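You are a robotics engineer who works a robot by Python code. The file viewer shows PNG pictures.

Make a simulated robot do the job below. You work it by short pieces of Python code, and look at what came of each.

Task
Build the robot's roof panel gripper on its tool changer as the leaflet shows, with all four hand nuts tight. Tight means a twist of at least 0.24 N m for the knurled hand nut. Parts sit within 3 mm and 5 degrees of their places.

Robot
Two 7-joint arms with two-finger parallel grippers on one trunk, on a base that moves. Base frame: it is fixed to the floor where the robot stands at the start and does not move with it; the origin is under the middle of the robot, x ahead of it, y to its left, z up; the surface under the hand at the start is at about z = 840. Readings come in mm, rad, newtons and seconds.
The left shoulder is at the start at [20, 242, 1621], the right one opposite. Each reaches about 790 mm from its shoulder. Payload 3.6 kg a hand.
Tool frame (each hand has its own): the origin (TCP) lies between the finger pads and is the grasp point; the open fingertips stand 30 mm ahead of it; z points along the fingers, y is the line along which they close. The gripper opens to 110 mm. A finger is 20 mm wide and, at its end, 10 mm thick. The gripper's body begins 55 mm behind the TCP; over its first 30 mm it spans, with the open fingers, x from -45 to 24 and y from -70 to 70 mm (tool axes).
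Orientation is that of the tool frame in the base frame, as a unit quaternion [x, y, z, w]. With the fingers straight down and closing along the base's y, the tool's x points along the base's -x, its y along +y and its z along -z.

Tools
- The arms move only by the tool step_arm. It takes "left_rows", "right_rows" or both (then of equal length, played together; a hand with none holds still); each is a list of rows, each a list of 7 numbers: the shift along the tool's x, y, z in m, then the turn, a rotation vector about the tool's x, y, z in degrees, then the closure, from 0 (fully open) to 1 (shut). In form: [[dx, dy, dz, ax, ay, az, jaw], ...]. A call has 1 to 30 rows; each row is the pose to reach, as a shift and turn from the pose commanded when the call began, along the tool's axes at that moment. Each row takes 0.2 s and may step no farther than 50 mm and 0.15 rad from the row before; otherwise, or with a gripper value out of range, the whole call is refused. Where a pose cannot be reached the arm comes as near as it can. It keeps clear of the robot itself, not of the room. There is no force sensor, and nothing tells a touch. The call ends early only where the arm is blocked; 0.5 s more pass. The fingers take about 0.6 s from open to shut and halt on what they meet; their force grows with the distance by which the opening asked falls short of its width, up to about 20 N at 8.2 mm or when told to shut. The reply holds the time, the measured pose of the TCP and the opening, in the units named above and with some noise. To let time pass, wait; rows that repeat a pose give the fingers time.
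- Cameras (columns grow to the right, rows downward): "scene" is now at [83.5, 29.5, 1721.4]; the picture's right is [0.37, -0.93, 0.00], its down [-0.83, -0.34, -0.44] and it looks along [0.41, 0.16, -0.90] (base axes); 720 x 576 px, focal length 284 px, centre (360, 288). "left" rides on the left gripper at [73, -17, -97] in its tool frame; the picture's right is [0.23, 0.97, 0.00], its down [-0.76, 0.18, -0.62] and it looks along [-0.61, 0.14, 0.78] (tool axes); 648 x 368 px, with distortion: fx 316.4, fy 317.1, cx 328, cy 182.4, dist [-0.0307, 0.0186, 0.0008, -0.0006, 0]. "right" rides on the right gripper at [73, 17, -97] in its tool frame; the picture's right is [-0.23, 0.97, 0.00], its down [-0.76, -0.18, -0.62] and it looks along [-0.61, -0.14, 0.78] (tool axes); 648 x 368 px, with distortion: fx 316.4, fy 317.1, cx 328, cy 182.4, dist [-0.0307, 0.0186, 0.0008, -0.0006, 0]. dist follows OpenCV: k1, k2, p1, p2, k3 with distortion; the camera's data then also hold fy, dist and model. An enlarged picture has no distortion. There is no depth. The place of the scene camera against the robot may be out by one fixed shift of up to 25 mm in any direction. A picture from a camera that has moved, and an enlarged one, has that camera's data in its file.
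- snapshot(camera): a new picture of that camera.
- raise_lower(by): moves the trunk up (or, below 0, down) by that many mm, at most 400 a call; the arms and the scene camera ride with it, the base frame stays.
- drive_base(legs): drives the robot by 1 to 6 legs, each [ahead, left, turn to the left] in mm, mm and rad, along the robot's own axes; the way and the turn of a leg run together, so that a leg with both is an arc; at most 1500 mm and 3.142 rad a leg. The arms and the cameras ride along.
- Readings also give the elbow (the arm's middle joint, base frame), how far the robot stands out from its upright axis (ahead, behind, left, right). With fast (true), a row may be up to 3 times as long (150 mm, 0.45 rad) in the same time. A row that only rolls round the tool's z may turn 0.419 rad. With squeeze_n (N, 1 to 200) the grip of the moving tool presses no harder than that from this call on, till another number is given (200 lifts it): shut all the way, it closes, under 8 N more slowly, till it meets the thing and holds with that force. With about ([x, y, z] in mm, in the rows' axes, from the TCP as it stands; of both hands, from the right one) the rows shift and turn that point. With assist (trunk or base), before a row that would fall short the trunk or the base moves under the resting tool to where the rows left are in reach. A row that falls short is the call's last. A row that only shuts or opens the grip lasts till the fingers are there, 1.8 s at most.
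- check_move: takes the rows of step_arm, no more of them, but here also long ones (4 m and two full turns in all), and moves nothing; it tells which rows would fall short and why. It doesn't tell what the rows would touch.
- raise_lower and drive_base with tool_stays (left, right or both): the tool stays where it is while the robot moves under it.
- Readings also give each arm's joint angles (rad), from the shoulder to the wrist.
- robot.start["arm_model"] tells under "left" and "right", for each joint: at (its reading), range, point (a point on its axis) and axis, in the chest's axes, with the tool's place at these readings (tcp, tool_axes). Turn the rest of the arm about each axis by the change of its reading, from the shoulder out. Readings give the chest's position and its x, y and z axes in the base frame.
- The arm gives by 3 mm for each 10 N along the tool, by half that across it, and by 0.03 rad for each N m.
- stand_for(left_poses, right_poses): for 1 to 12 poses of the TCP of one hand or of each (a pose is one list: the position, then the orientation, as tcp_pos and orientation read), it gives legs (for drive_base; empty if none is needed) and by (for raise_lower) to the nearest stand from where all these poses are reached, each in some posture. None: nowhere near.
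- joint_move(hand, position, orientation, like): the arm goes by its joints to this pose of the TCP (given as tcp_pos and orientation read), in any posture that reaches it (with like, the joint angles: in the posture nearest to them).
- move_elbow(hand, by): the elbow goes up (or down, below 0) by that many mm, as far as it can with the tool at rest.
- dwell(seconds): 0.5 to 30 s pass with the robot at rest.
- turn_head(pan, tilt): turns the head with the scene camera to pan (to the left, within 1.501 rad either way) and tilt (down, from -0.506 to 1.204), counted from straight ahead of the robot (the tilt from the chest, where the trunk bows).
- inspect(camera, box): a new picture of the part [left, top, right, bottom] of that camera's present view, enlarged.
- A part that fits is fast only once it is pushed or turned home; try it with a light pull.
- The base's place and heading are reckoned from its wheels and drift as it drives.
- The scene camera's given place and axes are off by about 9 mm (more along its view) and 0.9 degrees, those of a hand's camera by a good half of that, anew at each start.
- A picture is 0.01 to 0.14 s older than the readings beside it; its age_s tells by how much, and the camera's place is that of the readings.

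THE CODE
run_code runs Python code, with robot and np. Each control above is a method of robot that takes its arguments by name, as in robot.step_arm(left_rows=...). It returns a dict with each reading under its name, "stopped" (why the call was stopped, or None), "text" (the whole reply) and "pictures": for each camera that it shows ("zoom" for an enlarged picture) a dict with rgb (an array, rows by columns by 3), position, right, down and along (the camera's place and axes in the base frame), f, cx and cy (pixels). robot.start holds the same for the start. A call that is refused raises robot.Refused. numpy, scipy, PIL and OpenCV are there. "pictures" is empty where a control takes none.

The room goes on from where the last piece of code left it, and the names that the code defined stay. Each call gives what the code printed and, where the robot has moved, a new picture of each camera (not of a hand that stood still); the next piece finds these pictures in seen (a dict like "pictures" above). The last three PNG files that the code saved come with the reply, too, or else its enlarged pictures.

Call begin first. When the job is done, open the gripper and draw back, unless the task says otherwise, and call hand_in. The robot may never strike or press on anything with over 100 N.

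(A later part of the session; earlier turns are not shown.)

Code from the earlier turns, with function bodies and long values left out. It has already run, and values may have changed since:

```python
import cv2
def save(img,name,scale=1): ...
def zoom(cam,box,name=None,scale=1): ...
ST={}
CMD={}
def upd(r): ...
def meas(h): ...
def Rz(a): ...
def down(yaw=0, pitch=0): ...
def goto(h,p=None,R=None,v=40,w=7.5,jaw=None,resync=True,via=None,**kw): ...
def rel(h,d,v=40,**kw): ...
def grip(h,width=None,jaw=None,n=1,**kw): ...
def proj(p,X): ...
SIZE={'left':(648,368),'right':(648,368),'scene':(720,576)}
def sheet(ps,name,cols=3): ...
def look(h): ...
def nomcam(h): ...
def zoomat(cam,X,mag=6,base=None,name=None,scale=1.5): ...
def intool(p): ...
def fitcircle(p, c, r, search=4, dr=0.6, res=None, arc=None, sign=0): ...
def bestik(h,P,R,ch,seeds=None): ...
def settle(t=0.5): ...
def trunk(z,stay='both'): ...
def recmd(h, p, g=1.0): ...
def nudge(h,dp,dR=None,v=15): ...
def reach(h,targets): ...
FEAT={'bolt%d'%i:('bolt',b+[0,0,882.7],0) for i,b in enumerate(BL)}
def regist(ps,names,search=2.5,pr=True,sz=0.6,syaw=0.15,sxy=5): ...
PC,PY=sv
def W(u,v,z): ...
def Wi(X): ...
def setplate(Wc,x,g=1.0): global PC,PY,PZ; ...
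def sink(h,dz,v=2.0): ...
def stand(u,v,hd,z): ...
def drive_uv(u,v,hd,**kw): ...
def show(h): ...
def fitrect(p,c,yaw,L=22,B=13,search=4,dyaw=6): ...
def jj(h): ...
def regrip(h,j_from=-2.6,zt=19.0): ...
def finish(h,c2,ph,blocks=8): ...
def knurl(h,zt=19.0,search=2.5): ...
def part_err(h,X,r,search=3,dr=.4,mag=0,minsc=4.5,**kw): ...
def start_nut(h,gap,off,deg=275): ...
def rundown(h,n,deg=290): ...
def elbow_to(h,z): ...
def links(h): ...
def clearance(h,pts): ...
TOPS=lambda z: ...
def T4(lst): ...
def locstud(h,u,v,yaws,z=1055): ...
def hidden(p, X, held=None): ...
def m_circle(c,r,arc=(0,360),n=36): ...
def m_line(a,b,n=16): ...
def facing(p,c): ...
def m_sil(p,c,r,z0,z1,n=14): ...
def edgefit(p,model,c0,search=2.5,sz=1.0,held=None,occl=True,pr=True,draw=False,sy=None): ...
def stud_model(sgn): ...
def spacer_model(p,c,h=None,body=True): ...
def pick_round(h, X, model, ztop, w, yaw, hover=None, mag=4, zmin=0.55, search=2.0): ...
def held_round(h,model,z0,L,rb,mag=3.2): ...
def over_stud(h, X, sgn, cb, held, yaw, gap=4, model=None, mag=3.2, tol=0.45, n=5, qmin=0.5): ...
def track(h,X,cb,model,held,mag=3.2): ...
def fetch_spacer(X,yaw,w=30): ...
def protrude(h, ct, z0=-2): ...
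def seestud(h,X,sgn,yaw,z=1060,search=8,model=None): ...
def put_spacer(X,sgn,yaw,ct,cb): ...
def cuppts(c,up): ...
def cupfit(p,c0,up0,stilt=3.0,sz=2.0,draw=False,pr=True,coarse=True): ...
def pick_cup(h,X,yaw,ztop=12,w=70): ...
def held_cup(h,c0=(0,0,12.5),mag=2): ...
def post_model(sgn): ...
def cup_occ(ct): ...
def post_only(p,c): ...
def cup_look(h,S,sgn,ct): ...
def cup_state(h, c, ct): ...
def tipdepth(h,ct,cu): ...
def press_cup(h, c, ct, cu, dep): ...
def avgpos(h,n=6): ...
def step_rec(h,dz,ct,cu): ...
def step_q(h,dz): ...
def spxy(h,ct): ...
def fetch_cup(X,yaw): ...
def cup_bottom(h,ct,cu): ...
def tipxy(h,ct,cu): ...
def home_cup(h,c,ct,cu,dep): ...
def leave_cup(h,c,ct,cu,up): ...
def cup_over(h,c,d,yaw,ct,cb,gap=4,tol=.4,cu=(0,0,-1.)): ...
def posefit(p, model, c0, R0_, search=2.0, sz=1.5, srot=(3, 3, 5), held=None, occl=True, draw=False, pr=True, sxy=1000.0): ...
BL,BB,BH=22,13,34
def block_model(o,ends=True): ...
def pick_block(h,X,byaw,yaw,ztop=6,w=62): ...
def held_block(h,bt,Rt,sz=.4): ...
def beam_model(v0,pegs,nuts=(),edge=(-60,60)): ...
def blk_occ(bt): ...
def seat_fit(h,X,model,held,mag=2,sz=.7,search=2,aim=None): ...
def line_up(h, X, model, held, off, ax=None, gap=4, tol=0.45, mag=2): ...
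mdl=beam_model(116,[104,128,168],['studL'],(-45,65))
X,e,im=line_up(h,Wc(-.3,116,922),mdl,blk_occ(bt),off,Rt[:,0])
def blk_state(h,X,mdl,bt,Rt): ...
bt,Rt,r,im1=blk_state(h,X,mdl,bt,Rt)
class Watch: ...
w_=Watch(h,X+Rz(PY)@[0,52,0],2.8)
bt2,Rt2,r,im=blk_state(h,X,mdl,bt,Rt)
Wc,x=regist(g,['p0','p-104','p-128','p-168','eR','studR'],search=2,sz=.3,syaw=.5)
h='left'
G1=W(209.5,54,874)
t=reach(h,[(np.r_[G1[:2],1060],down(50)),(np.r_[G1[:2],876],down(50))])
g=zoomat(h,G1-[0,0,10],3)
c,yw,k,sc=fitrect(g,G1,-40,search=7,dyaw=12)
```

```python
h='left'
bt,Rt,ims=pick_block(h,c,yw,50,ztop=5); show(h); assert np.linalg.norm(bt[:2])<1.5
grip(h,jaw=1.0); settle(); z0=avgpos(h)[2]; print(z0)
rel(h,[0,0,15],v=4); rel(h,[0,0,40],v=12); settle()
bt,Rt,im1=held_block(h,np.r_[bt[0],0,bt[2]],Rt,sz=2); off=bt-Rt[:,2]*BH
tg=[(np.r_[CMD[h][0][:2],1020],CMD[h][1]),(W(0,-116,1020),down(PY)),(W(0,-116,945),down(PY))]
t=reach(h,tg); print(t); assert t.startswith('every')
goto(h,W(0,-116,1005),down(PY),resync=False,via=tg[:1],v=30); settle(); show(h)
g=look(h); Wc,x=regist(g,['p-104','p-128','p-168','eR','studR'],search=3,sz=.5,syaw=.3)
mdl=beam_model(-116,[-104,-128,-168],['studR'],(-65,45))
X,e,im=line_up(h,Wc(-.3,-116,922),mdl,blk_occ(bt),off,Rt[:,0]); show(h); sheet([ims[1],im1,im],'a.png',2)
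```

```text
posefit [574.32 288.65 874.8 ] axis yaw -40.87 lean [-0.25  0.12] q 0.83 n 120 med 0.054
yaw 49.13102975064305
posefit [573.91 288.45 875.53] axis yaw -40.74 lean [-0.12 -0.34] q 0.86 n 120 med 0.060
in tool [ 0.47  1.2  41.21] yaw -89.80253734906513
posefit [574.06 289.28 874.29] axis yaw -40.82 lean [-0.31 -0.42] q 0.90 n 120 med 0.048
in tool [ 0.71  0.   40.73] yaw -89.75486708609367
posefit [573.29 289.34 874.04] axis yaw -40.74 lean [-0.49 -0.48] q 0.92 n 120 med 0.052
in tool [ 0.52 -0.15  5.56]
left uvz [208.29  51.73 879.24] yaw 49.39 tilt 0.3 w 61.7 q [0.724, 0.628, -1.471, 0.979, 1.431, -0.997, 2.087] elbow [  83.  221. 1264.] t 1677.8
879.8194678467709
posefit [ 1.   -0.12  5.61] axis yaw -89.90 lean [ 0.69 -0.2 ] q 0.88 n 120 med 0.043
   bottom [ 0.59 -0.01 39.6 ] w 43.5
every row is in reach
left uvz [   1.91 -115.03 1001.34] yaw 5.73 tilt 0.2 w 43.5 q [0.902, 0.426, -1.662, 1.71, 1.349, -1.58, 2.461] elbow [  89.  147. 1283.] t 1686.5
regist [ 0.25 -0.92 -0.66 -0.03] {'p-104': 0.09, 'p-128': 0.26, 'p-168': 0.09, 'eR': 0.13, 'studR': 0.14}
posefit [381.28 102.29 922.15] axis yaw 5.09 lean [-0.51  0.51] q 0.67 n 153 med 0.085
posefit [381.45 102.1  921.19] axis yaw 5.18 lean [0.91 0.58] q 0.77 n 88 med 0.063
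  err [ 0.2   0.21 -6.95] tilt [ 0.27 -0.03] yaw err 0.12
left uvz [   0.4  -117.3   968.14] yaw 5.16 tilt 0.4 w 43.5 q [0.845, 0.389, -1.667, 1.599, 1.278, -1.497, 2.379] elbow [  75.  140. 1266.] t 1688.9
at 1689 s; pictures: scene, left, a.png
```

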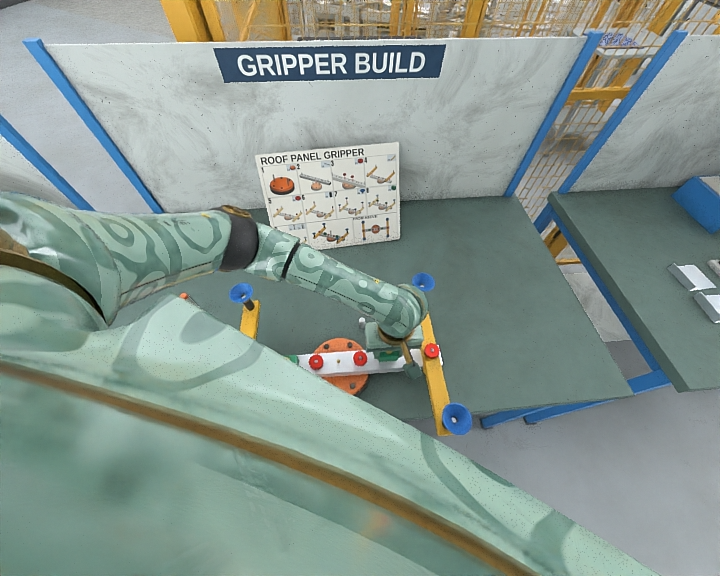

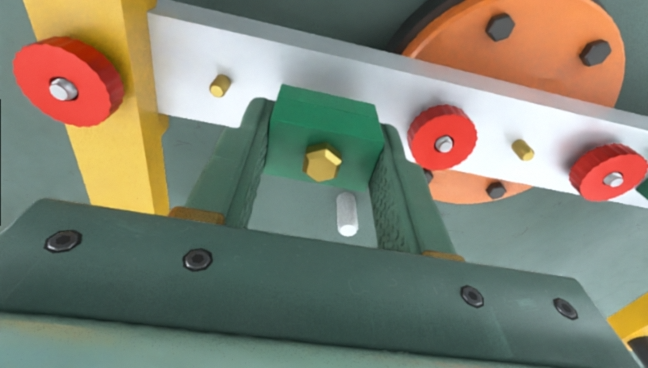

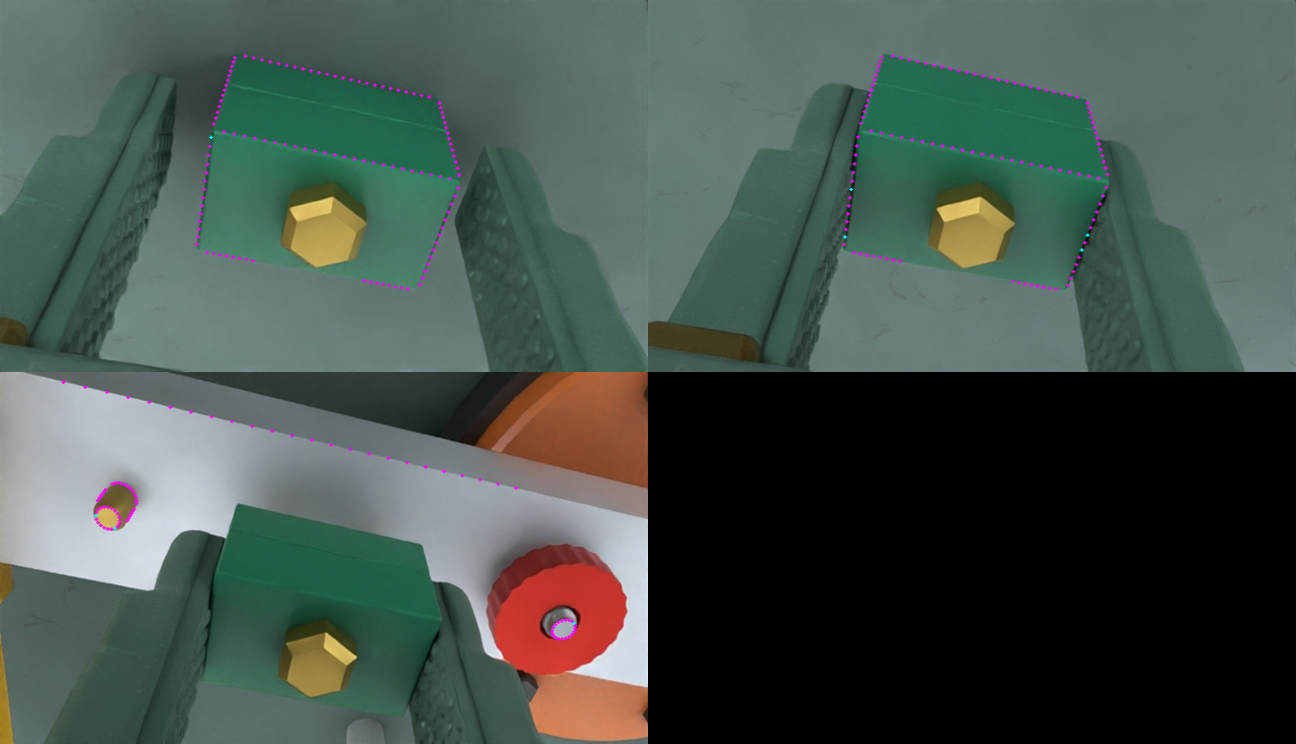

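```python
h='left'
sink(h,4,2)
for i in range(3):
    X,Rb,g,im=seat_fit(h,X,mdl,blk_occ(bt)); Tp,TR=g['T']; e=X-(Tp+TR@off); print('  err',e)
    if np.linalg.norm(e[:2])<.6: break
    nudge(h,np.r_[e[:2]*.6,0]); settle()
sink(h,-e[2]+6,1.5); bt,Rt,r,im0=blk_state(h,X,mdl,bt,Rt)
assert r[2]<8
sink(h,r[2]-1,1.2); bt,Rt,r,im1=blk_state(h,X,mdl,bt,Rt)
assert r[2]<2.5
w_=Watch(h,X+Rz(PY)@[0,-52,0],2.8)
for dz in (.01,1.5,1.5,1.5): step_q(h,dz); w_()
sheet([im0,im1],'a.png',2)
```

```text
asked 4.0 got 5.3 cmd-meas [-0.36 -1.46  2.31]
posefit [380.87 102.77 921.84] axis yaw 5.09 lean [0.59 0.68] q 0.74 n 88 med 0.053
  err [ 0.27  0.01 -2.11]
asked 8.1 got 7.3 cmd-meas [-0.76 -0.16  1.51]
posefit [380.14 102.63 922.31] axis yaw 5.21 lean [0.72 0.46] q 0.72 n 87 med 0.072
   in hand [ 0.9  -0.09  4.77] lean [-0.33  0.  ] | over seat [-0.56 -0.32  7.04] yaw -0.39 q 0.72
asked 6.0 got 5.5 cmd-meas [-0.76 -0.36  0.96]
posefit [380.83 103.   922.13] axis yaw 5.16 lean [-0.01  0.64] q 0.78 n 86 med 0.054
   in hand [ 0.28 -0.26  5.96] lean [-0.85 -0.61] | over seat [-0.24  0.13  0.29] yaw 0.09 q 0.73
      mark moved [0. 0.] sc 12.8
cmd z 951.3 meas [381.01 103.07 950.29] cmd-meas [ 0.03 -1.02  0.96]
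      mark moved [-0.08 -0.03] sc 12.2
cmd z 949.8 meas [381.38 102.96 950.2 ] cmd-meas [-0.34 -0.92 -0.45]
      mark moved [0.25 0.11] sc 12.8
cmd z 948.3 meas [381.38 102.97 950.2 ] cmd-meas [-0.34 -0.92 -1.95]
      mark moved [0.25 0.1 ] sc 12.7
cmd z 946.8 meas [381.26 102.36 950.22] cmd-meas [-0.22 -0.32 -3.46]
      mark moved [0.26 0.08] sc 12.5
at 1699 s; pictures: scene, left, a.png
```

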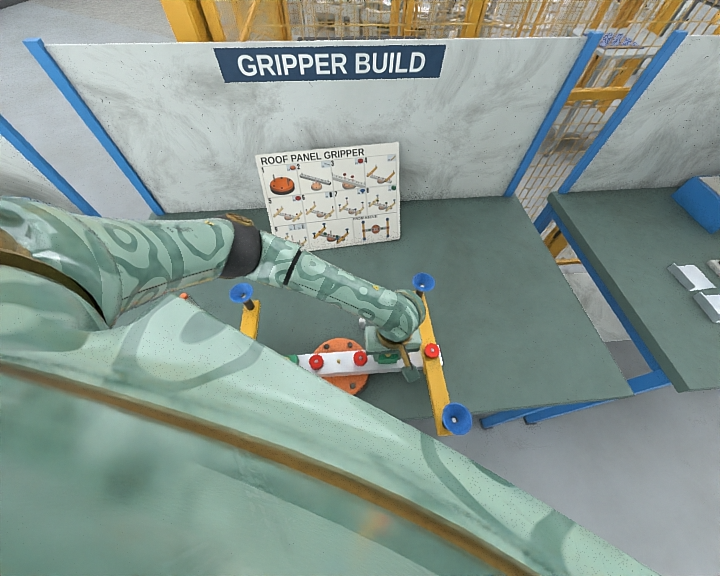

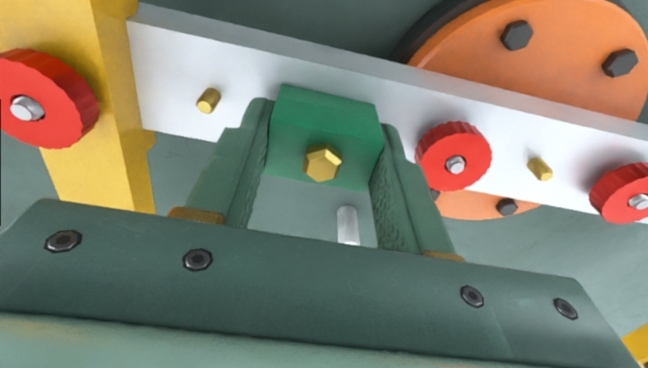

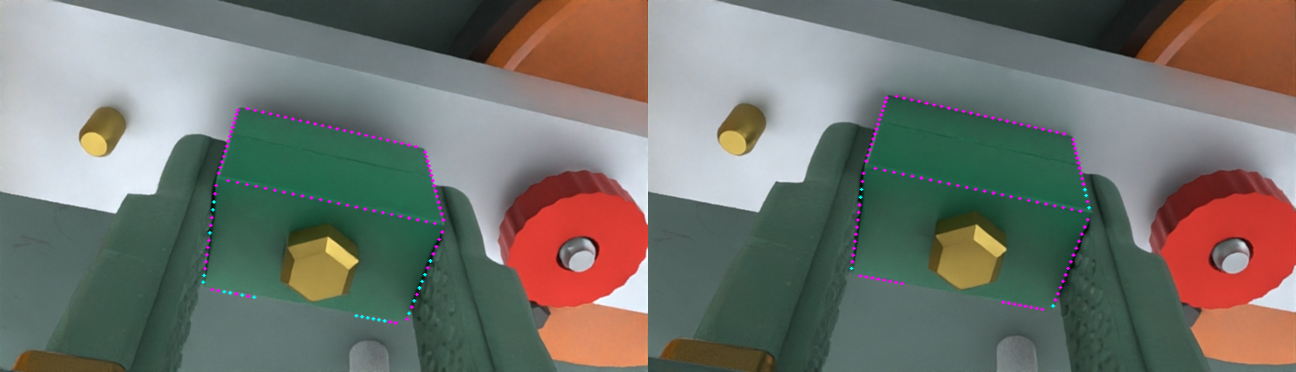

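```python
h='left'
m0=w_()
for dz in (-4.6,-1.2,-1): step_q(h,dz); m=w_()
assert np.linalg.norm(m-m0)<.2,'not fast'
rel(h,[0,0,-2.2],v=1); m=w_(); grip(h,55); settle(); bt2,Rt2,r,im=blk_state(h,X,mdl,bt,Rt)
rel(h,[0,0,30],v=8); rel(h,[0,0,60],v=20); save(im,'a.png')
P1=W(120,-75,880); P2=W(211,-56,880)
print(reach(h,[(np.r_[P2[:2],1040],down(-20)),(np.r_[P2[:2],886],down(-20))]))
print(reach(h,[(np.r_[P1[:2],1040],down(-20)),(np.r_[P1[:2],886],down(-20))]))
```

```text
mark moved [0.26 0.1 ] sc 12.6
cmd z 951.4 meas [381.26 102.32 950.22] cmd-meas [-0.22 -0.28  1.13]
      mark moved [0.25 0.08] sc 12.9
cmd z 952.6 meas [381.2  102.36 950.22] cmd-meas [-0.16 -0.32  2.34]
      mark moved [0.26 0.08] sc 12.6
cmd z 953.6 meas [381.27 102.32 950.24] cmd-meas [-0.23 -0.28  3.31]
      mark moved [0.26 0.08] sc 13.1
      mark moved [0.25 0.1 ] sc 12.6
posefit [380.88 102.62 920.68] axis yaw 5.69 lean [ 0.42 -0.52] q 0.76 n 72 med 0.050
   in hand [ 0.08 -0.11  4.79] lean [-0.38 -0.03] | over seat [-0.57  0.31  1.42] yaw -0.63 q 0.77
every row is in reach
every row is in reach
at 1708 s; pictures: scene, left, a.png
```

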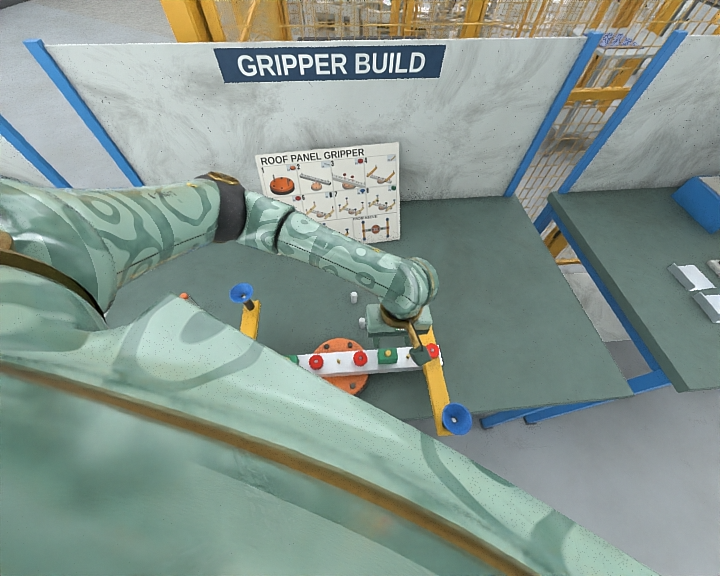

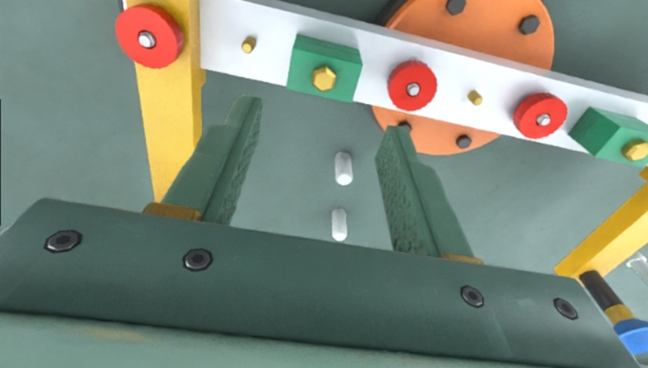

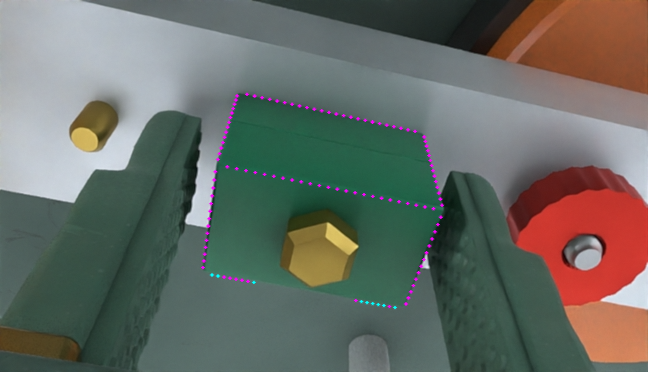

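```python
h='left'; YP=PY-90
for P in (P2,P1,W(0,-168,1000),W(0,168,1000)):
    print(reach(h,[(np.r_[P[:2],1050],down(YP)),(np.r_[P[:2],886 if P[2]<900 else 955],down(YP))])[:200])
goto(h,np.r_[P2[:2],960],down(YP),resync=False,via=[(np.r_[P2[:2],1045],down(YP))]); grip(h,34); settle(); show(h)
g=zoomat(h,P2-[0,0,12],4); print(fitcircle(g,P2,7,6,1)); save(g['rgb'],'a.png',1.5)
```

```text
every row is in reach
every row is in reach
every row is in reach
every row is in reach
left uvz [210.96 -54.88 955.64] yaw -84.49 tilt 0.1 w 33.6 q [0.909, 0.518, -1.492, 1.079, 1.501, -1.269, 0.012] elbow [ 102.  168. 1295.] t 1713.0
(array([581.61, 185.88, 880.26]), np.float64(6.933333333333334), 9.028275284283756)
at 1713 s; pictures: scene, left, a.png
```

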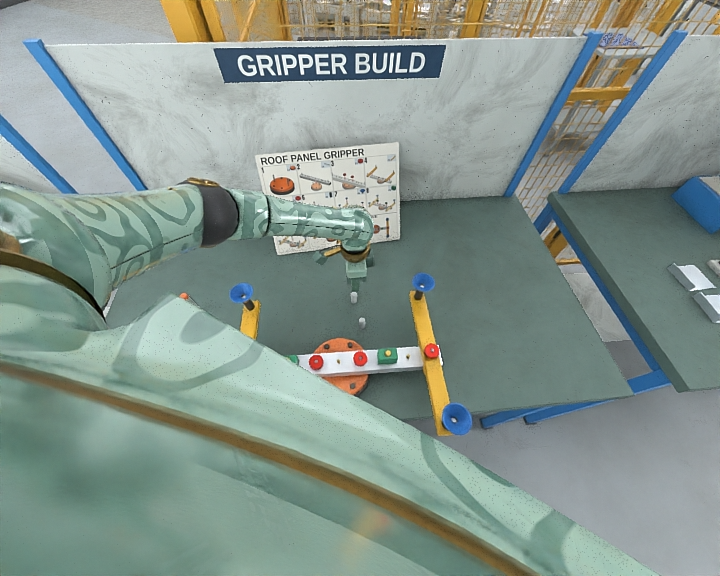

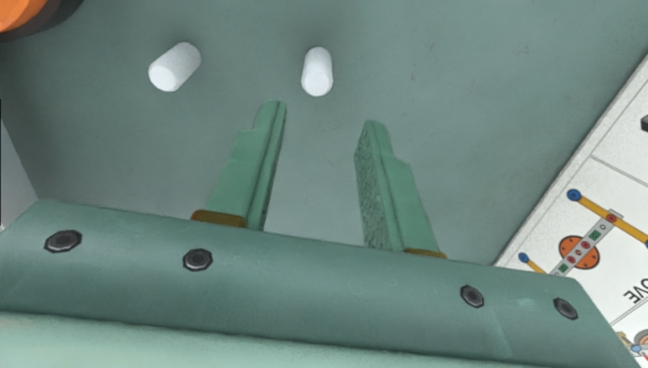

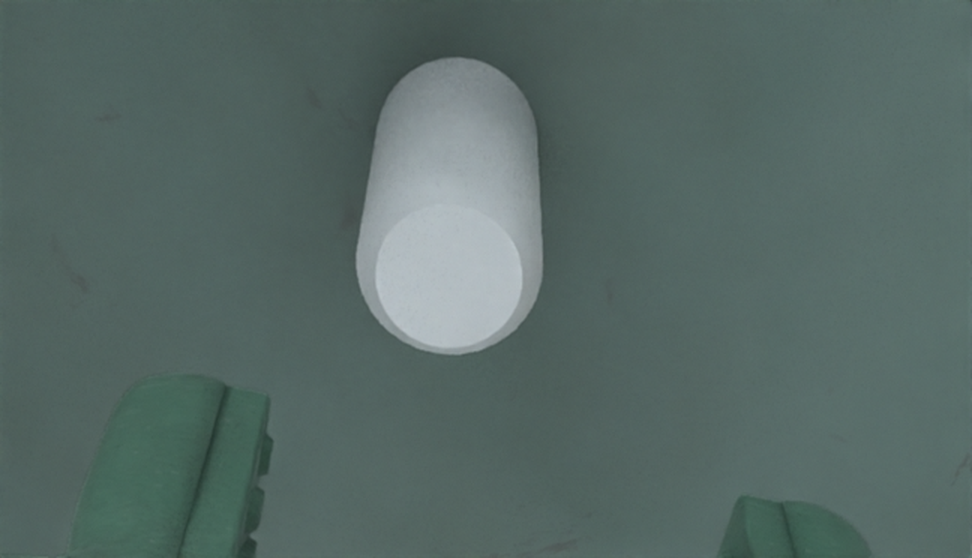

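```python
def sil(o,r,z0,z1,n=16):
    a=np.degrees(np.arctan2(o[1],o[0])); b=np.degrees(np.arccos(r/np.hypot(o[0],o[1])))
    return [m_line(Rz(a+s*b)@[r,0,0]+[0,0,z0],Rz(a+s*b)@[r,0,0]+[0,0,z1],n) for s in(1,-1)]
def pin_model(o):
    a=np.degrees(np.arctan2(o[1],o[0]))
    return [m_circle([0,0,0],7,n=40),m_circle([0,0,-40],9,(a-72,a+72),26)]+sil(o,9,-38,-5,18)
def pick_gen(h,X,model,ztop,w,yaw,mag=3.5,dz=14,hov=38):
    kw=dict(srot=(.2,.2,.01),sz=.7)
    g=zoomat(h,X-[0,0,dz],mag); X,_,q_,_=posefit(g,model,X,np.eye(3),2.0,**kw); assert q_>.5
    recmd(h,g,.8); grip(h,w); goto(h,[X[0],X[1],X[2]+hov],down(yaw),resync=False,v=18); settle()
    for i in range(3):
        g=zoomat(h,X-[0,0,dz],mag); X,_,q_,im=posefit(g,model,X,np.eye(3),2.0,draw=True,**kw); assert q_>.5
        e=X-g['T'][0]; print('in tool',g['T'][1].T@e)
        if np.linalg.norm(e[:2])<.8: break
        nudge(h,np.r_[e[:2]*.7,0]); settle()
    nudge(h,np.r_[e[:2]*.4,0]); rel(h,[0,0,e[2]+ztop],v=7); settle()
    for i in range(3):
        g=zoomat(h,X-[0,0,dz],mag*.85); X,_,q_,im2=posefit(g,model,X,np.eye(3),2.0,draw=True,**kw); Tp,TR=g['T']; e=X-Tp; print('in tool',TR.T@e)
        if np.linalg.norm(e[:2])<.9 or i==2: break
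        nudge(h,np.r_[e[:2]*.6,0]); settle()
    return TR.T@e,TR.T.copy(),[im,im2]
def held_gen(h,pt,Rt,model,L,sz=2,mag=3,dz=14):
    g=zoomat(h,meas(h)[0]+meas(h)[1]@[0,0,pt[2]+dz],mag); t=intool(g)
    pt,Rt,q_,im=posefit(t,model,pt,Rt,1.2,sz=sz,srot=(2,2,.01),draw=True,occl=False); assert q_>.4
    print('   bottom',pt-Rt[:,2]*L,'w',ST[h+'_gripper_width']); return pt,Rt,im
h='left'
pt,Rt,ims=pick_gen(h,np.array([581.6,185.9,880.2]),pin_model,6,34,YP); show(h); assert np.linalg.norm(pt[:2])<1.3
grip(h,jaw=1.0); settle(); z0=avgpos(h)[2]; print(z0)
rel(h,[0,0,15],v=4); rel(h,[0,0,40],v=12); settle()
pt,Rt,im1=held_gen(h,np.r_[pt[0],0,pt[2]],Rt,pin_model,40); sheet(ims+[im1],'a.png',2)
```

```text
posefit [581.68 185.44 878.93] axis yaw -0.00 lean [0.08 0.03] q 0.97 n 102 med 0.028
posefit [581.68 185.22 880.38] axis yaw 0.00 lean [ 0.04 -0.09] q 0.85 n 102 med 0.033
in tool [ 0.05  0.48 39.21]
posefit [581.75 184.58 881.01] axis yaw 0.00 lean [ 0.04 -0.19] q 0.85 n 102 med 0.031
in tool [-0.16  0.12  6.37]
left uvz [206.63 -52.87 887.74] yaw -84.89 tilt 0.2 w 33.6 q [0.81, 0.319, -1.454, 0.665, 1.471, -1.08, -0.267] elbow [  64.  123. 1261.] t 1717.2
886.9123883952333
posefit [0.04 0.06 5.7 ] axis yaw 95.10 lean [-0.13  0.17] q 0.68 n 102 med 0.038
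   bottom [ 0.13 -0.06 45.7 ] w 16.8
at 1721 s; pictures: scene, left, a.png
```

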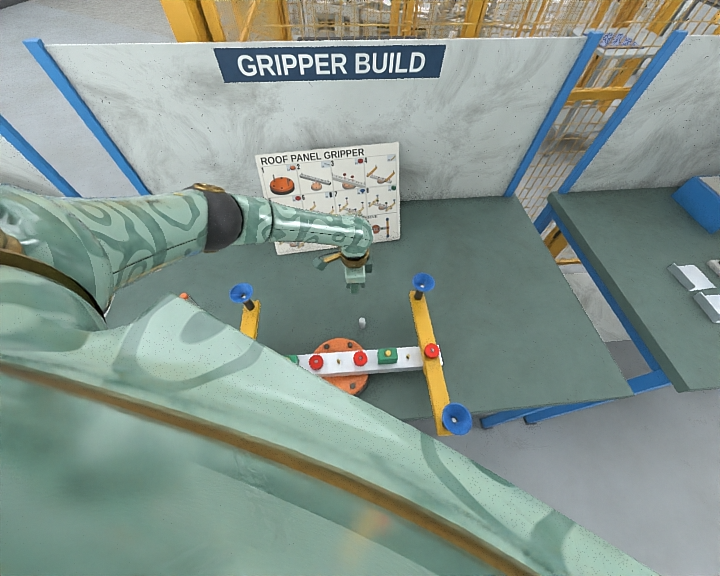

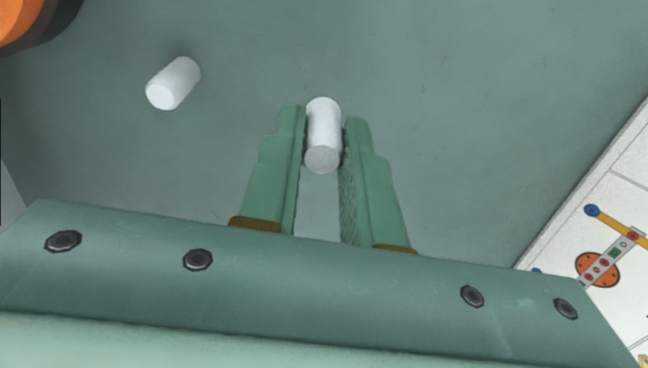

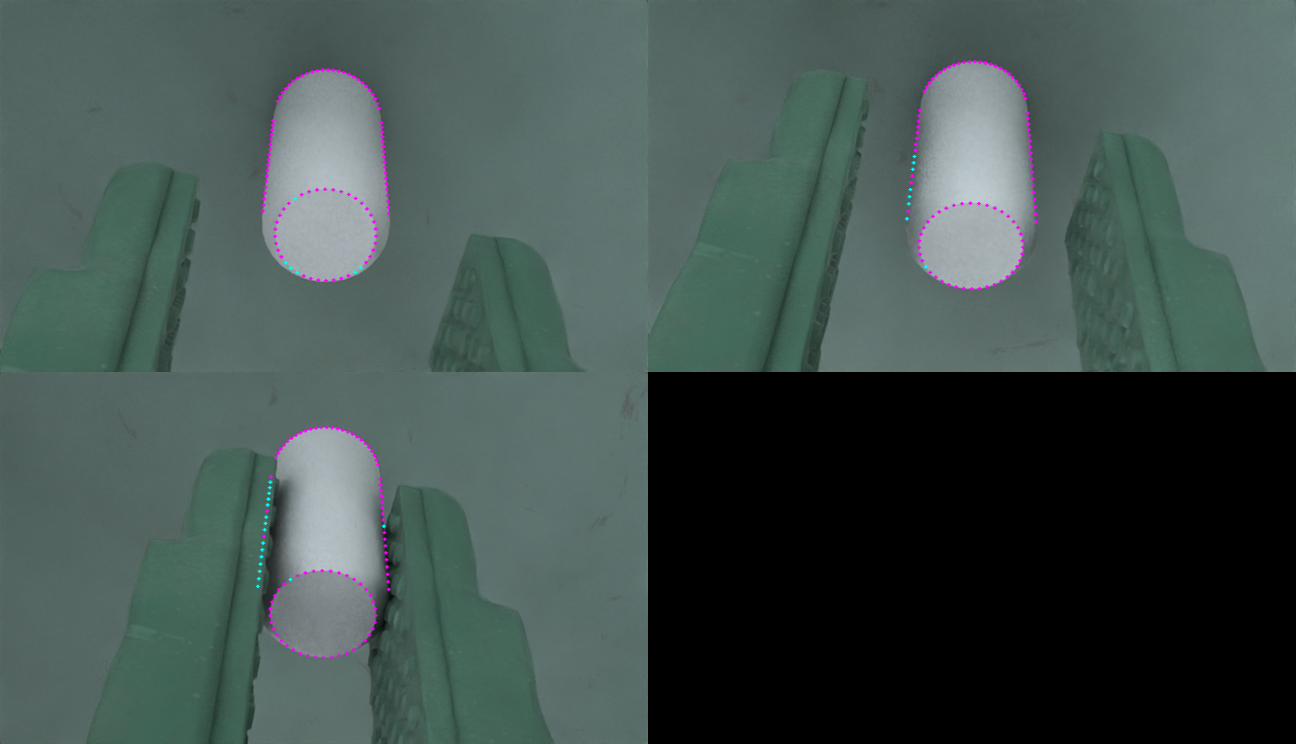

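```python
def peg_model(v0,nuts,edge):
    O=np.array([-.3,v0,922.])
    def model(o):
        a=np.degrees(np.arctan2(o[1],o[0]))
        P=[m_circle([0,0,0],2.8,n=20),m_circle([0,0,-12],4,(a-75,a+75),26)]+sil(o,4,-11,-4,8)
        for nm in nuts: P+=[m_circle(FEAT[nm][1]-O-[.4*(nm[0]=='s'),0,0],2.9,n=20)]
        P+=[m_line(np.array([s*24.8,edge[0],-12.]),np.array([s*24.8,edge[1],-12.]),20) for s in(1,-1)]
        return P
    return model
h='left'
off=np.array([-.15,-.05,46.3]); occ=[(0,0,8.3,6,46.3)]
X=W(-.3,-168,922)
goto(h,np.r_[X[:2],1005],down(YP),resync=False,via=[(np.r_[CMD[h][0][:2],1035],None),(np.r_[X[:2],1035],None)],v=30); settle(); show(h)
mdl=peg_model(-168,['eR'],(-25,35))
X,Rb,g,im0=seat_fit(h,X,mdl,occ,2,sz=1,search=2.5)
save(im0,'a.png',1.5)
```

```text
left uvz [  -0.92 -167.3  1006.94] yaw -84.89 tilt 0.2 w 16.8 q [0.96, 0.269, -1.674, 1.532, 1.422, -1.56, 0.845] elbow [  82.   93. 1289.] t 1725.4
posefit [384.97  51.56 924.32] axis yaw 5.19 lean [0.08 0.02] q 0.81 n 105 med 0.046
at 1725 s; pictures: scene, left, a.png
```

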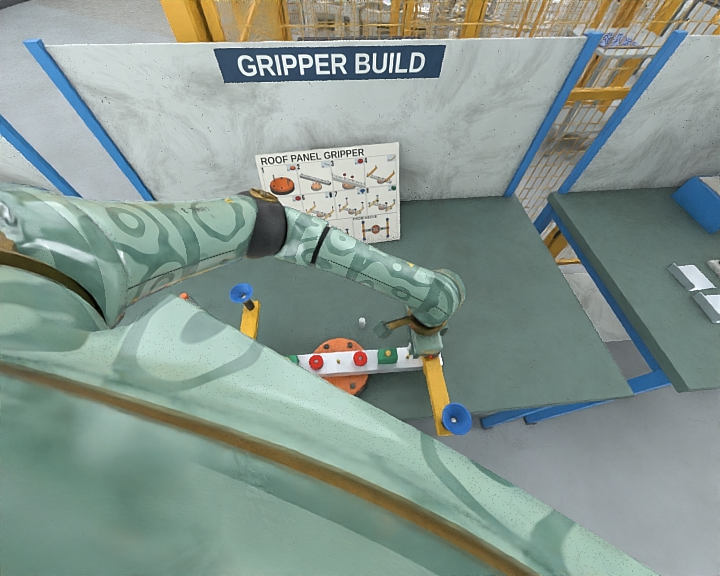

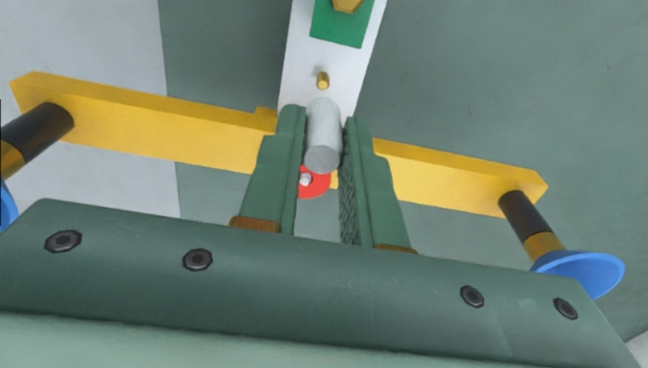

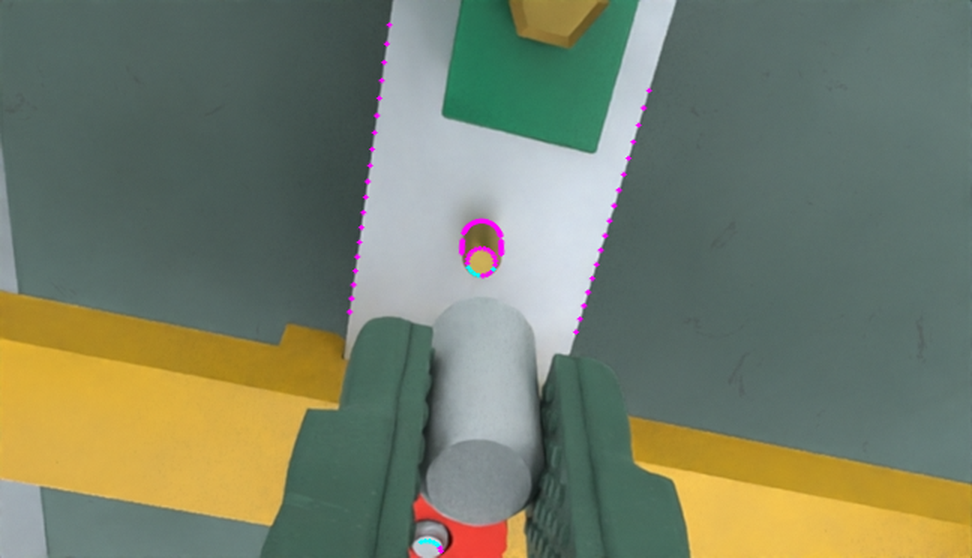

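```python
def peg_model(v0,nuts,edge,blk=True):
    O=np.array([-.3,v0,922.]); s0=-np.sign(v0)
    def model(o):
        a=np.degrees(np.arctan2(o[1],o[0]))
        P=[m_circle([0,0,0],2.8,n=20),m_circle([0,0,-12],4,(a-75,a+75),26)]+sil(o,4,-11,-4,8)
        for nm in nuts: P+=[m_circle(FEAT[nm][1]-O-[.4*(nm[0]=='s'),0,0],2.9,n=20)]
        P+=[m_line(np.array([s*24.95,edge[0],-12.]),np.array([s*24.95,edge[1],-12.]),20) for s in(1,-1)]
        if blk: P+=[m_line(np.array([-11,s0*30.05,22.2]),np.array([11,s0*30.05,22.2]),20)]
        return P
    return model
h='left'
mdl=peg_model(-168,['eR'],(-25,30))
X[2]=922.5
X,e,im=line_up(h,X,mdl,occ,off,None,gap=5); show(h); save(im,'a.png',1.5)
```

```text
posefit [385.05  51.27 923.25] axis yaw 5.18 lean [-0.12  0.23] q 0.89 n 124 med 0.038
posefit [384.98  50.89 922.1 ] axis yaw 5.10 lean [-0.17  0.21] q 1.00 n 64 med 0.030
  err [ 0.22 -0.53 -4.37] tilt [0.14 0.02] yaw err 0.00
posefit [385.    50.9  922.18] axis yaw 5.15 lean [-0.13  0.29] q 1.00 n 65 med 0.021
  err [ 0.19 -0.52 -4.39] tilt [0.14 0.02] yaw err 0.00
posefit [384.92  50.54 922.31] axis yaw 5.04 lean [-0.08  0.23] q 1.00 n 70 med 0.026
  err [-0.17  0.07 -4.48] tilt [0.13 0.02] yaw err 0.00
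left uvz [  -0.83 -168.41  973.14] yaw -84.89 tilt 0.2 w 16.8 q [0.902, 0.236, -1.681, 1.422, 1.354, -1.48, 0.77] elbow [  67.   93. 1272.] t 1729.7
at 1730 s; pictures: scene, left, a.png
```

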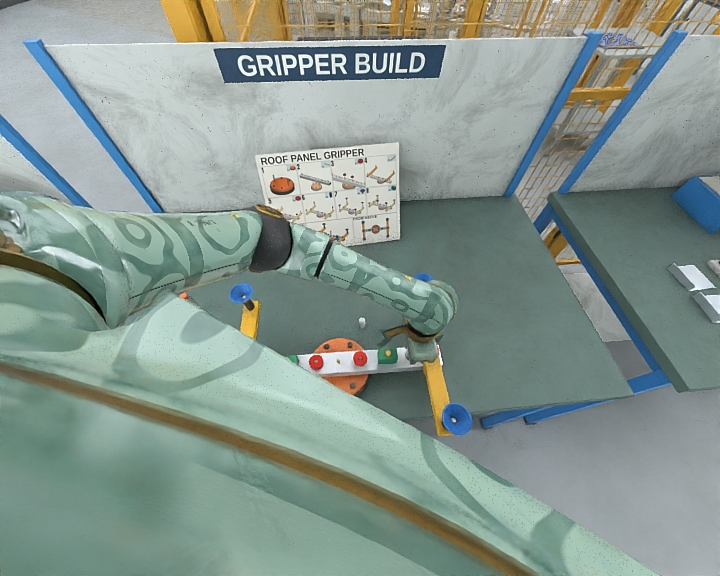

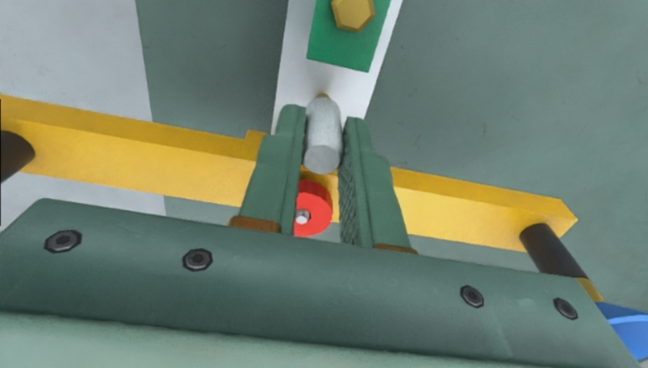

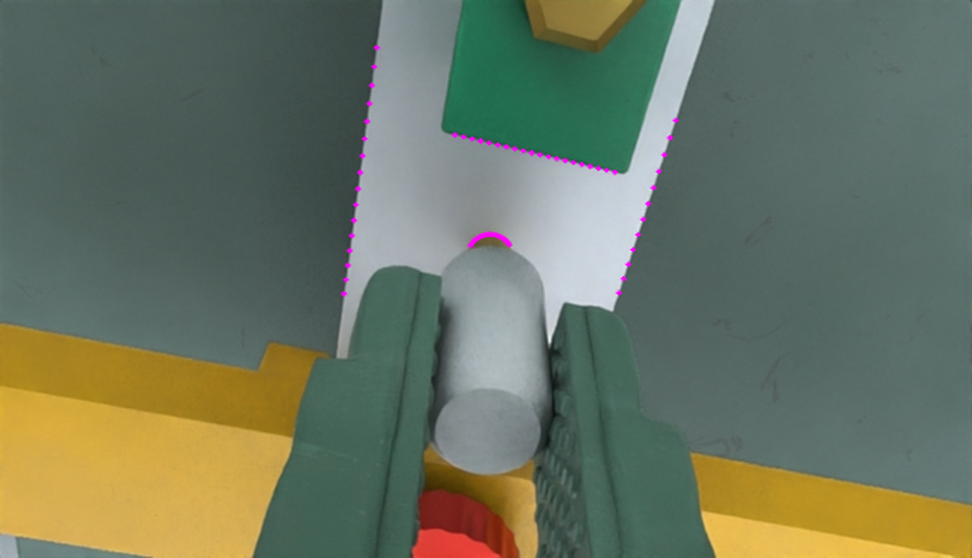

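```python
class Patch:
    def __init__(s,h,X,mag=6):
        s.h=h; base=nomcam(h); u,v=proj(base,X); Wd,Hd=SIZE[h]; w,hh=Wd/mag,Hd/mag
        l=np.clip(u-w/2,0,Wd-w); t=np.clip(v-hh/2,0,Hd-hh); s.box=[round(l),round(t),round(l+w),round(t+hh)]
        z=zoom(h,s.box); s.k=np.linalg.norm(X-base['position'])/z['f']; s.ref=s.prep(z); s.rgb=z['rgb']
    def prep(s,z): return cv2.GaussianBlur(cv2.cvtColor(z['rgb'],cv2.COLOR_RGB2GRAY).astype(np.float32),(0,0),3)
    def __call__(s):
        im=s.prep(zoom(s.h,s.box)); T=s.ref[60:-60,60:-60]; r=cv2.matchTemplate(im,T,cv2.TM_CCOEFF_NORMED); j,i=np.unravel_index(r.argmax(),r.shape)
        f=lambda a,b,c:.5*(a-c)/(a-2*b+c); d=np.array([i-60.,j-60.])
        if 0<i<120 and 0<j<120: d+=[f(*r[j,i-1:i+2]),f(*r[j-1:j+2,i])]
        print('      patch moved',d*s.k,'corr %.3f'%r.max()); return d*s.k
def rnd_state(h,X,mdl,occ,pt,Rt,model,L,mag=2):
    X,Rb,g,im=seat_fit(h,X,mdl,occ,mag,sz=1); t=intool(g); Tp,TR=g['T']
    pt,Rt,q_,_=posefit(t,model,pt,Rt,1.2,sz=2,srot=(2,2,.01),occl=False,pr=False)
    b=pt-Rt[:,2]*L; r=Rz(-PY)@(Tp+TR@b-X)+[0,0,12]
    print('   in hand',pt,'lean',np.degrees(Rt[:2,2]),'| over seat',r,'q %.2f'%q_)
    return pt,Rt,r,im
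h='left'
sink(h,-e[2]+6,1.5); pt,Rt,r,im0=rnd_state(h,X,mdl,occ,pt,Rt,pin_model,40)
assert r[2]<8.5
sink(h,r[2]-1.5,1.2); pt,Rt,r,im1=rnd_state(h,X,mdl,occ,pt,Rt,pin_model,40)
assert r[2]<3
w_=Patch(h,X+Rz(PY)@[11,31,22])
for dz in (.01,1.5,1.5,1.5,1): step_q(h,dz); w_()
sheet([im0,im1,w_.rgb],'a.png',2)
```

```text
asked 10.5 got 10.4 cmd-meas [ 0.32 -0.23 -1.2 ]
posefit [385.14  51.18 922.65] axis yaw 5.13 lean [-0.05  0.03] q 1.00 n 46 med 0.023
   in hand [-0.03  0.06  5.68] lean [-0.17  0.08] | over seat [ 0.45 -0.4   7.44] q 0.64
asked 5.9 got 4.9 cmd-meas [ 1.22 -0.03 -2.23]
posefit [384.6   51.08 922.77] axis yaw 5.15 lean [-0.05 -0.01] q 1.00 n 43 med 0.019
   in hand [0.02 0.04 5.65] lean [ 0.01 -0.  ] | over seat [ 0.38 -0.28  1.86] q 0.63
cmd z 955.9 meas [384.89  50.97 958.24] cmd-meas [ 1.33 -0.4  -2.38]
      patch moved [0.01 0.03] corr 1.000
cmd z 954.4 meas [385.57  50.57 956.44] cmd-meas [ 0.65  0.   -2.08]
      patch moved [0.18 0.67] corr 0.999
cmd z 952.9 meas [385.86  49.63 955.72] cmd-meas [ 0.36  0.95 -2.86]
      patch moved [0.48 0.66] corr 0.996
cmd z 951.4 meas [385.82  49.63 955.72] cmd-meas [ 0.4   0.95 -4.36]
      patch moved [0.48 0.62] corr 0.996
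cmd z 950.4 meas [385.83  49.64 955.71] cmd-meas [ 0.39  0.93 -5.35]
      patch moved [0.48 0.64] corr 0.996
at 1739 s; pictures: scene, left, a.png
```

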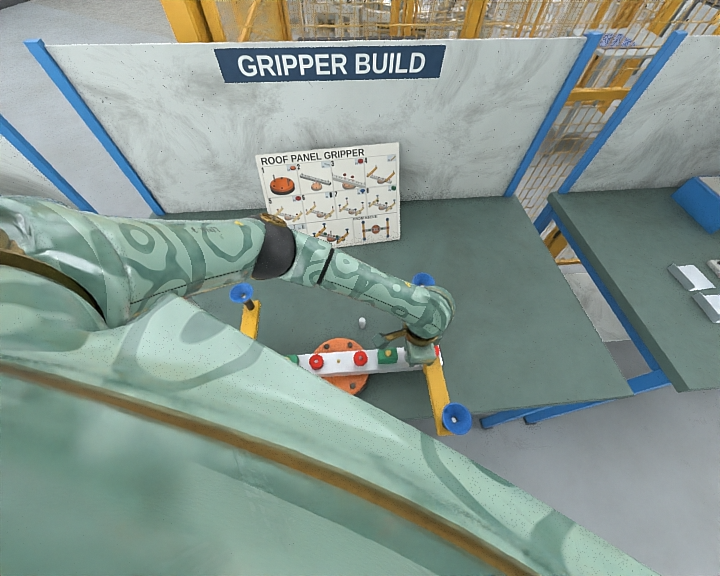

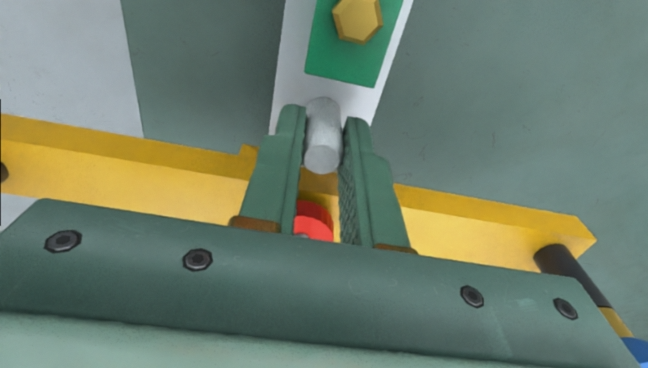

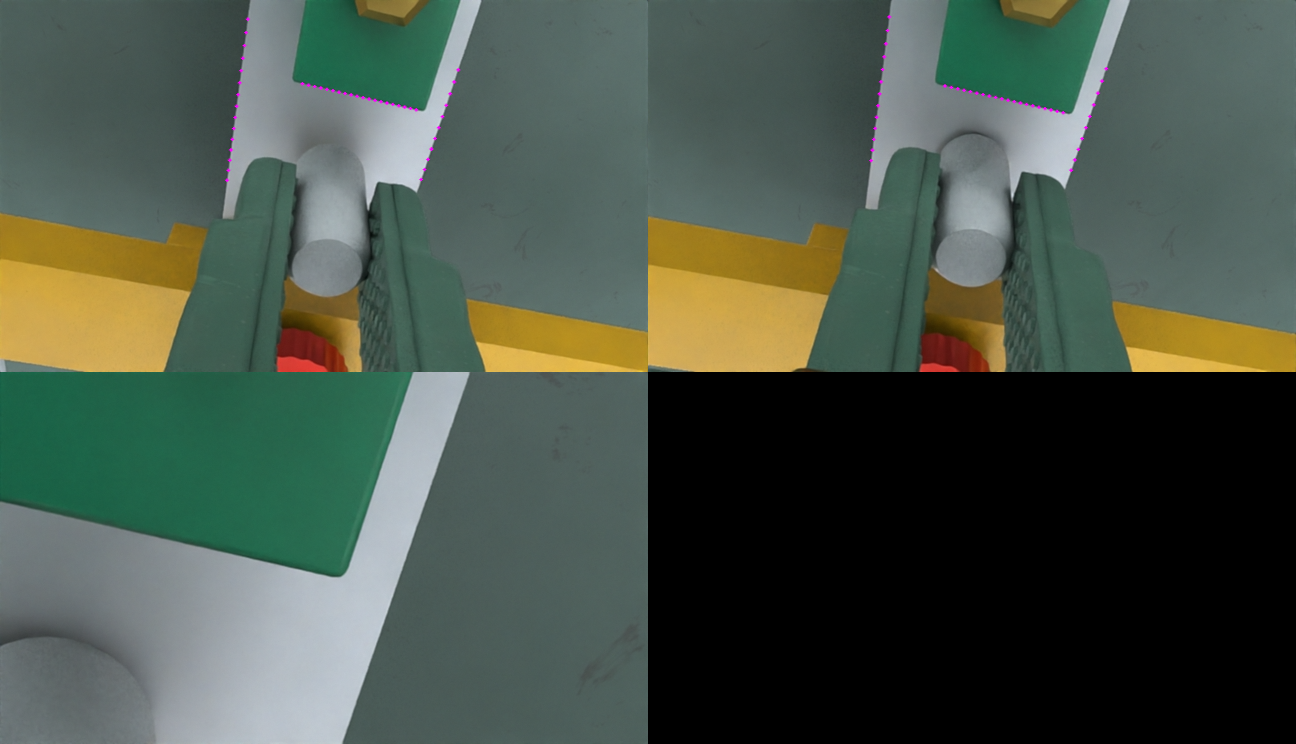

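```python
h='left'
m0=w_()
for dz in (-3.3,-1.3,-1): step_q(h,dz); m=w_()
assert np.linalg.norm(m-m0)<.15,'not fast'
rel(h,[0,0,-2.3],v=1); m=w_(); grip(h,32); settle(); pt,Rt,r,im0=rnd_state(h,X,mdl,occ,pt,Rt,pin_model,40)
rel(h,[0,0,35],v=8); rel(h,[0,0,50],v=20)
P1=W(117,-73,880)
goto(h,np.r_[P1[:2],960],down(YP),resync=False,via=[(np.r_[P1[:2],1040],down(YP))]); grip(h,34); settle(); show(h)
g=zoomat(h,P1-[0,0,12],4); c,r_,sc=fitcircle(g,P1,7,7,.3); print(c,r_,sc); sheet([im0,g],'a.png',2)
```

```text
patch moved [0.48 0.64] corr 0.996
cmd z 953.7 meas [385.92  49.61 955.75] cmd-meas [ 0.31  0.96 -2.09]
      patch moved [0.5  0.56] corr 0.996
cmd z 955.0 meas [385.91  49.72 955.72] cmd-meas [ 0.31  0.86 -0.77]
      patch moved [0.48 0.66] corr 0.996
cmd z 956.0 meas [385.94  49.61 955.75] cmd-meas [0.28 0.97 0.21]
      patch moved [0.49 0.56] corr 0.997
      patch moved [0.47 0.65] corr 0.997
posefit [385.92  50.77 921.98] axis yaw 5.15 lean [-0.11  0.01] q 1.00 n 38 med 0.018
   in hand [-0.14 -0.63  4.53] lean [-0.44  0.21] | over seat [-0.   -0.03  0.05] q 0.86
left uvz [118.96 -73.36 961.74] yaw -84.89 tilt 0.2 w 34.0 q [0.881, 0.545, -1.583, 1.421, 1.372, -1.344, 0.398] elbow [  96.  183. 1287.] t 1751.3
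[500.01 161.05 880.26] 7.0 9.877577686949511
at 1751 s; pictures: scene, left, a.png
```

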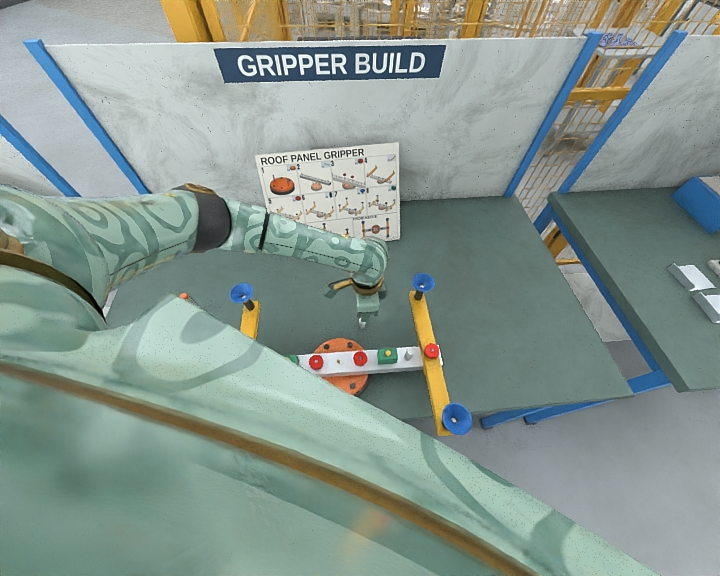

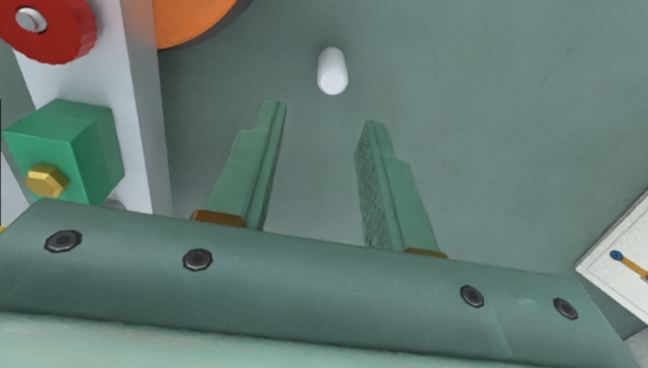

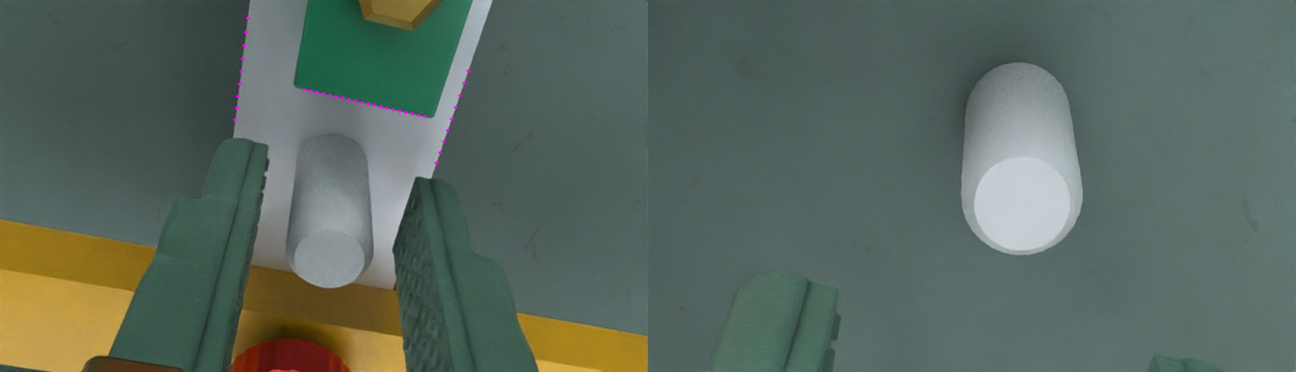

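```python
h='left'
pt,Rt,ims=pick_gen(h,c,pin_model,6,34,YP); show(h); assert np.linalg.norm(pt[:2])<1.3
grip(h,jaw=1.0); settle(); z0=avgpos(h)[2]; print(z0)
rel(h,[0,0,15],v=4); rel(h,[0,0,40],v=12); settle()
pt,Rt,im1=held_gen(h,np.r_[pt[0],0,pt[2]],Rt,pin_model,40)
off=pt-Rt[:,2]*40; occ=[(off[0],0,8.3,pt[2],off[2])]
X=W(-.3,168,922)
tg=[(np.r_[CMD[h][0][:2],1030],CMD[h][1]),(W(40,100,1030),down(YP)),(np.r_[X[:2],1030],down(YP))]
t=reach(h,tg+[(np.r_[X[:2],950],down(YP))]); print(t); assert t.startswith('every')
goto(h,np.r_[X[:2],1008],down(YP),resync=False,via=tg,v=30); settle(); show(h)
mdl=peg_model(168,['eL'],(-25,22),blk=False)
X,Rb,g,im0=seat_fit(h,X,mdl,occ,2,sz=.7,search=3)
sheet([ims[1],im1,im0],'a.png',2)
```

```text
posefit [500.04 161.07 880.25] axis yaw -0.00 lean [0.05 0.03] q 0.99 n 102 med 0.022
posefit [499.34 161.29 880.27] axis yaw 0.00 lean [ 0.06 -0.07] q 0.86 n 102 med 0.020
in tool [ 0.45  0.25 38.9 ]
posefit [498.75 160.82 879.54] axis yaw 0.00 lean [ 0.03 -0.22] q 0.82 n 102 med 0.036
in tool [-0.03  0.55  5.98]
left uvz [120.86 -69.12 885.04] yaw -84.89 tilt 0.2 w 34.0 q [0.784, 0.407, -1.6, 1.079, 1.309, -1.122, 0.182] elbow [  71.  153. 1254.] t 1755.5
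885.3587459959062
posefit [0.12 0.07 5.67] axis yaw 95.10 lean [0.04 0.18] q 0.67 n 102 med 0.031
   bottom [ 0.09 -0.05 45.67] w 16.9
every row is in reach
left uvz [  -1.9   168.83 1006.64] yaw -84.89 tilt 0.3 w 16.9 q [0.634, 1.278, -1.733, 2.243, 0.888, -1.19, 0.637] elbow [  57.  393. 1372.] t 1764.3
posefit [354.37 385.36 922.28] axis yaw 5.25 lean [ 0.01 -1.02] q 0.78 n 104 med 0.058
at 1764 s; pictures: scene, left, a.png
```

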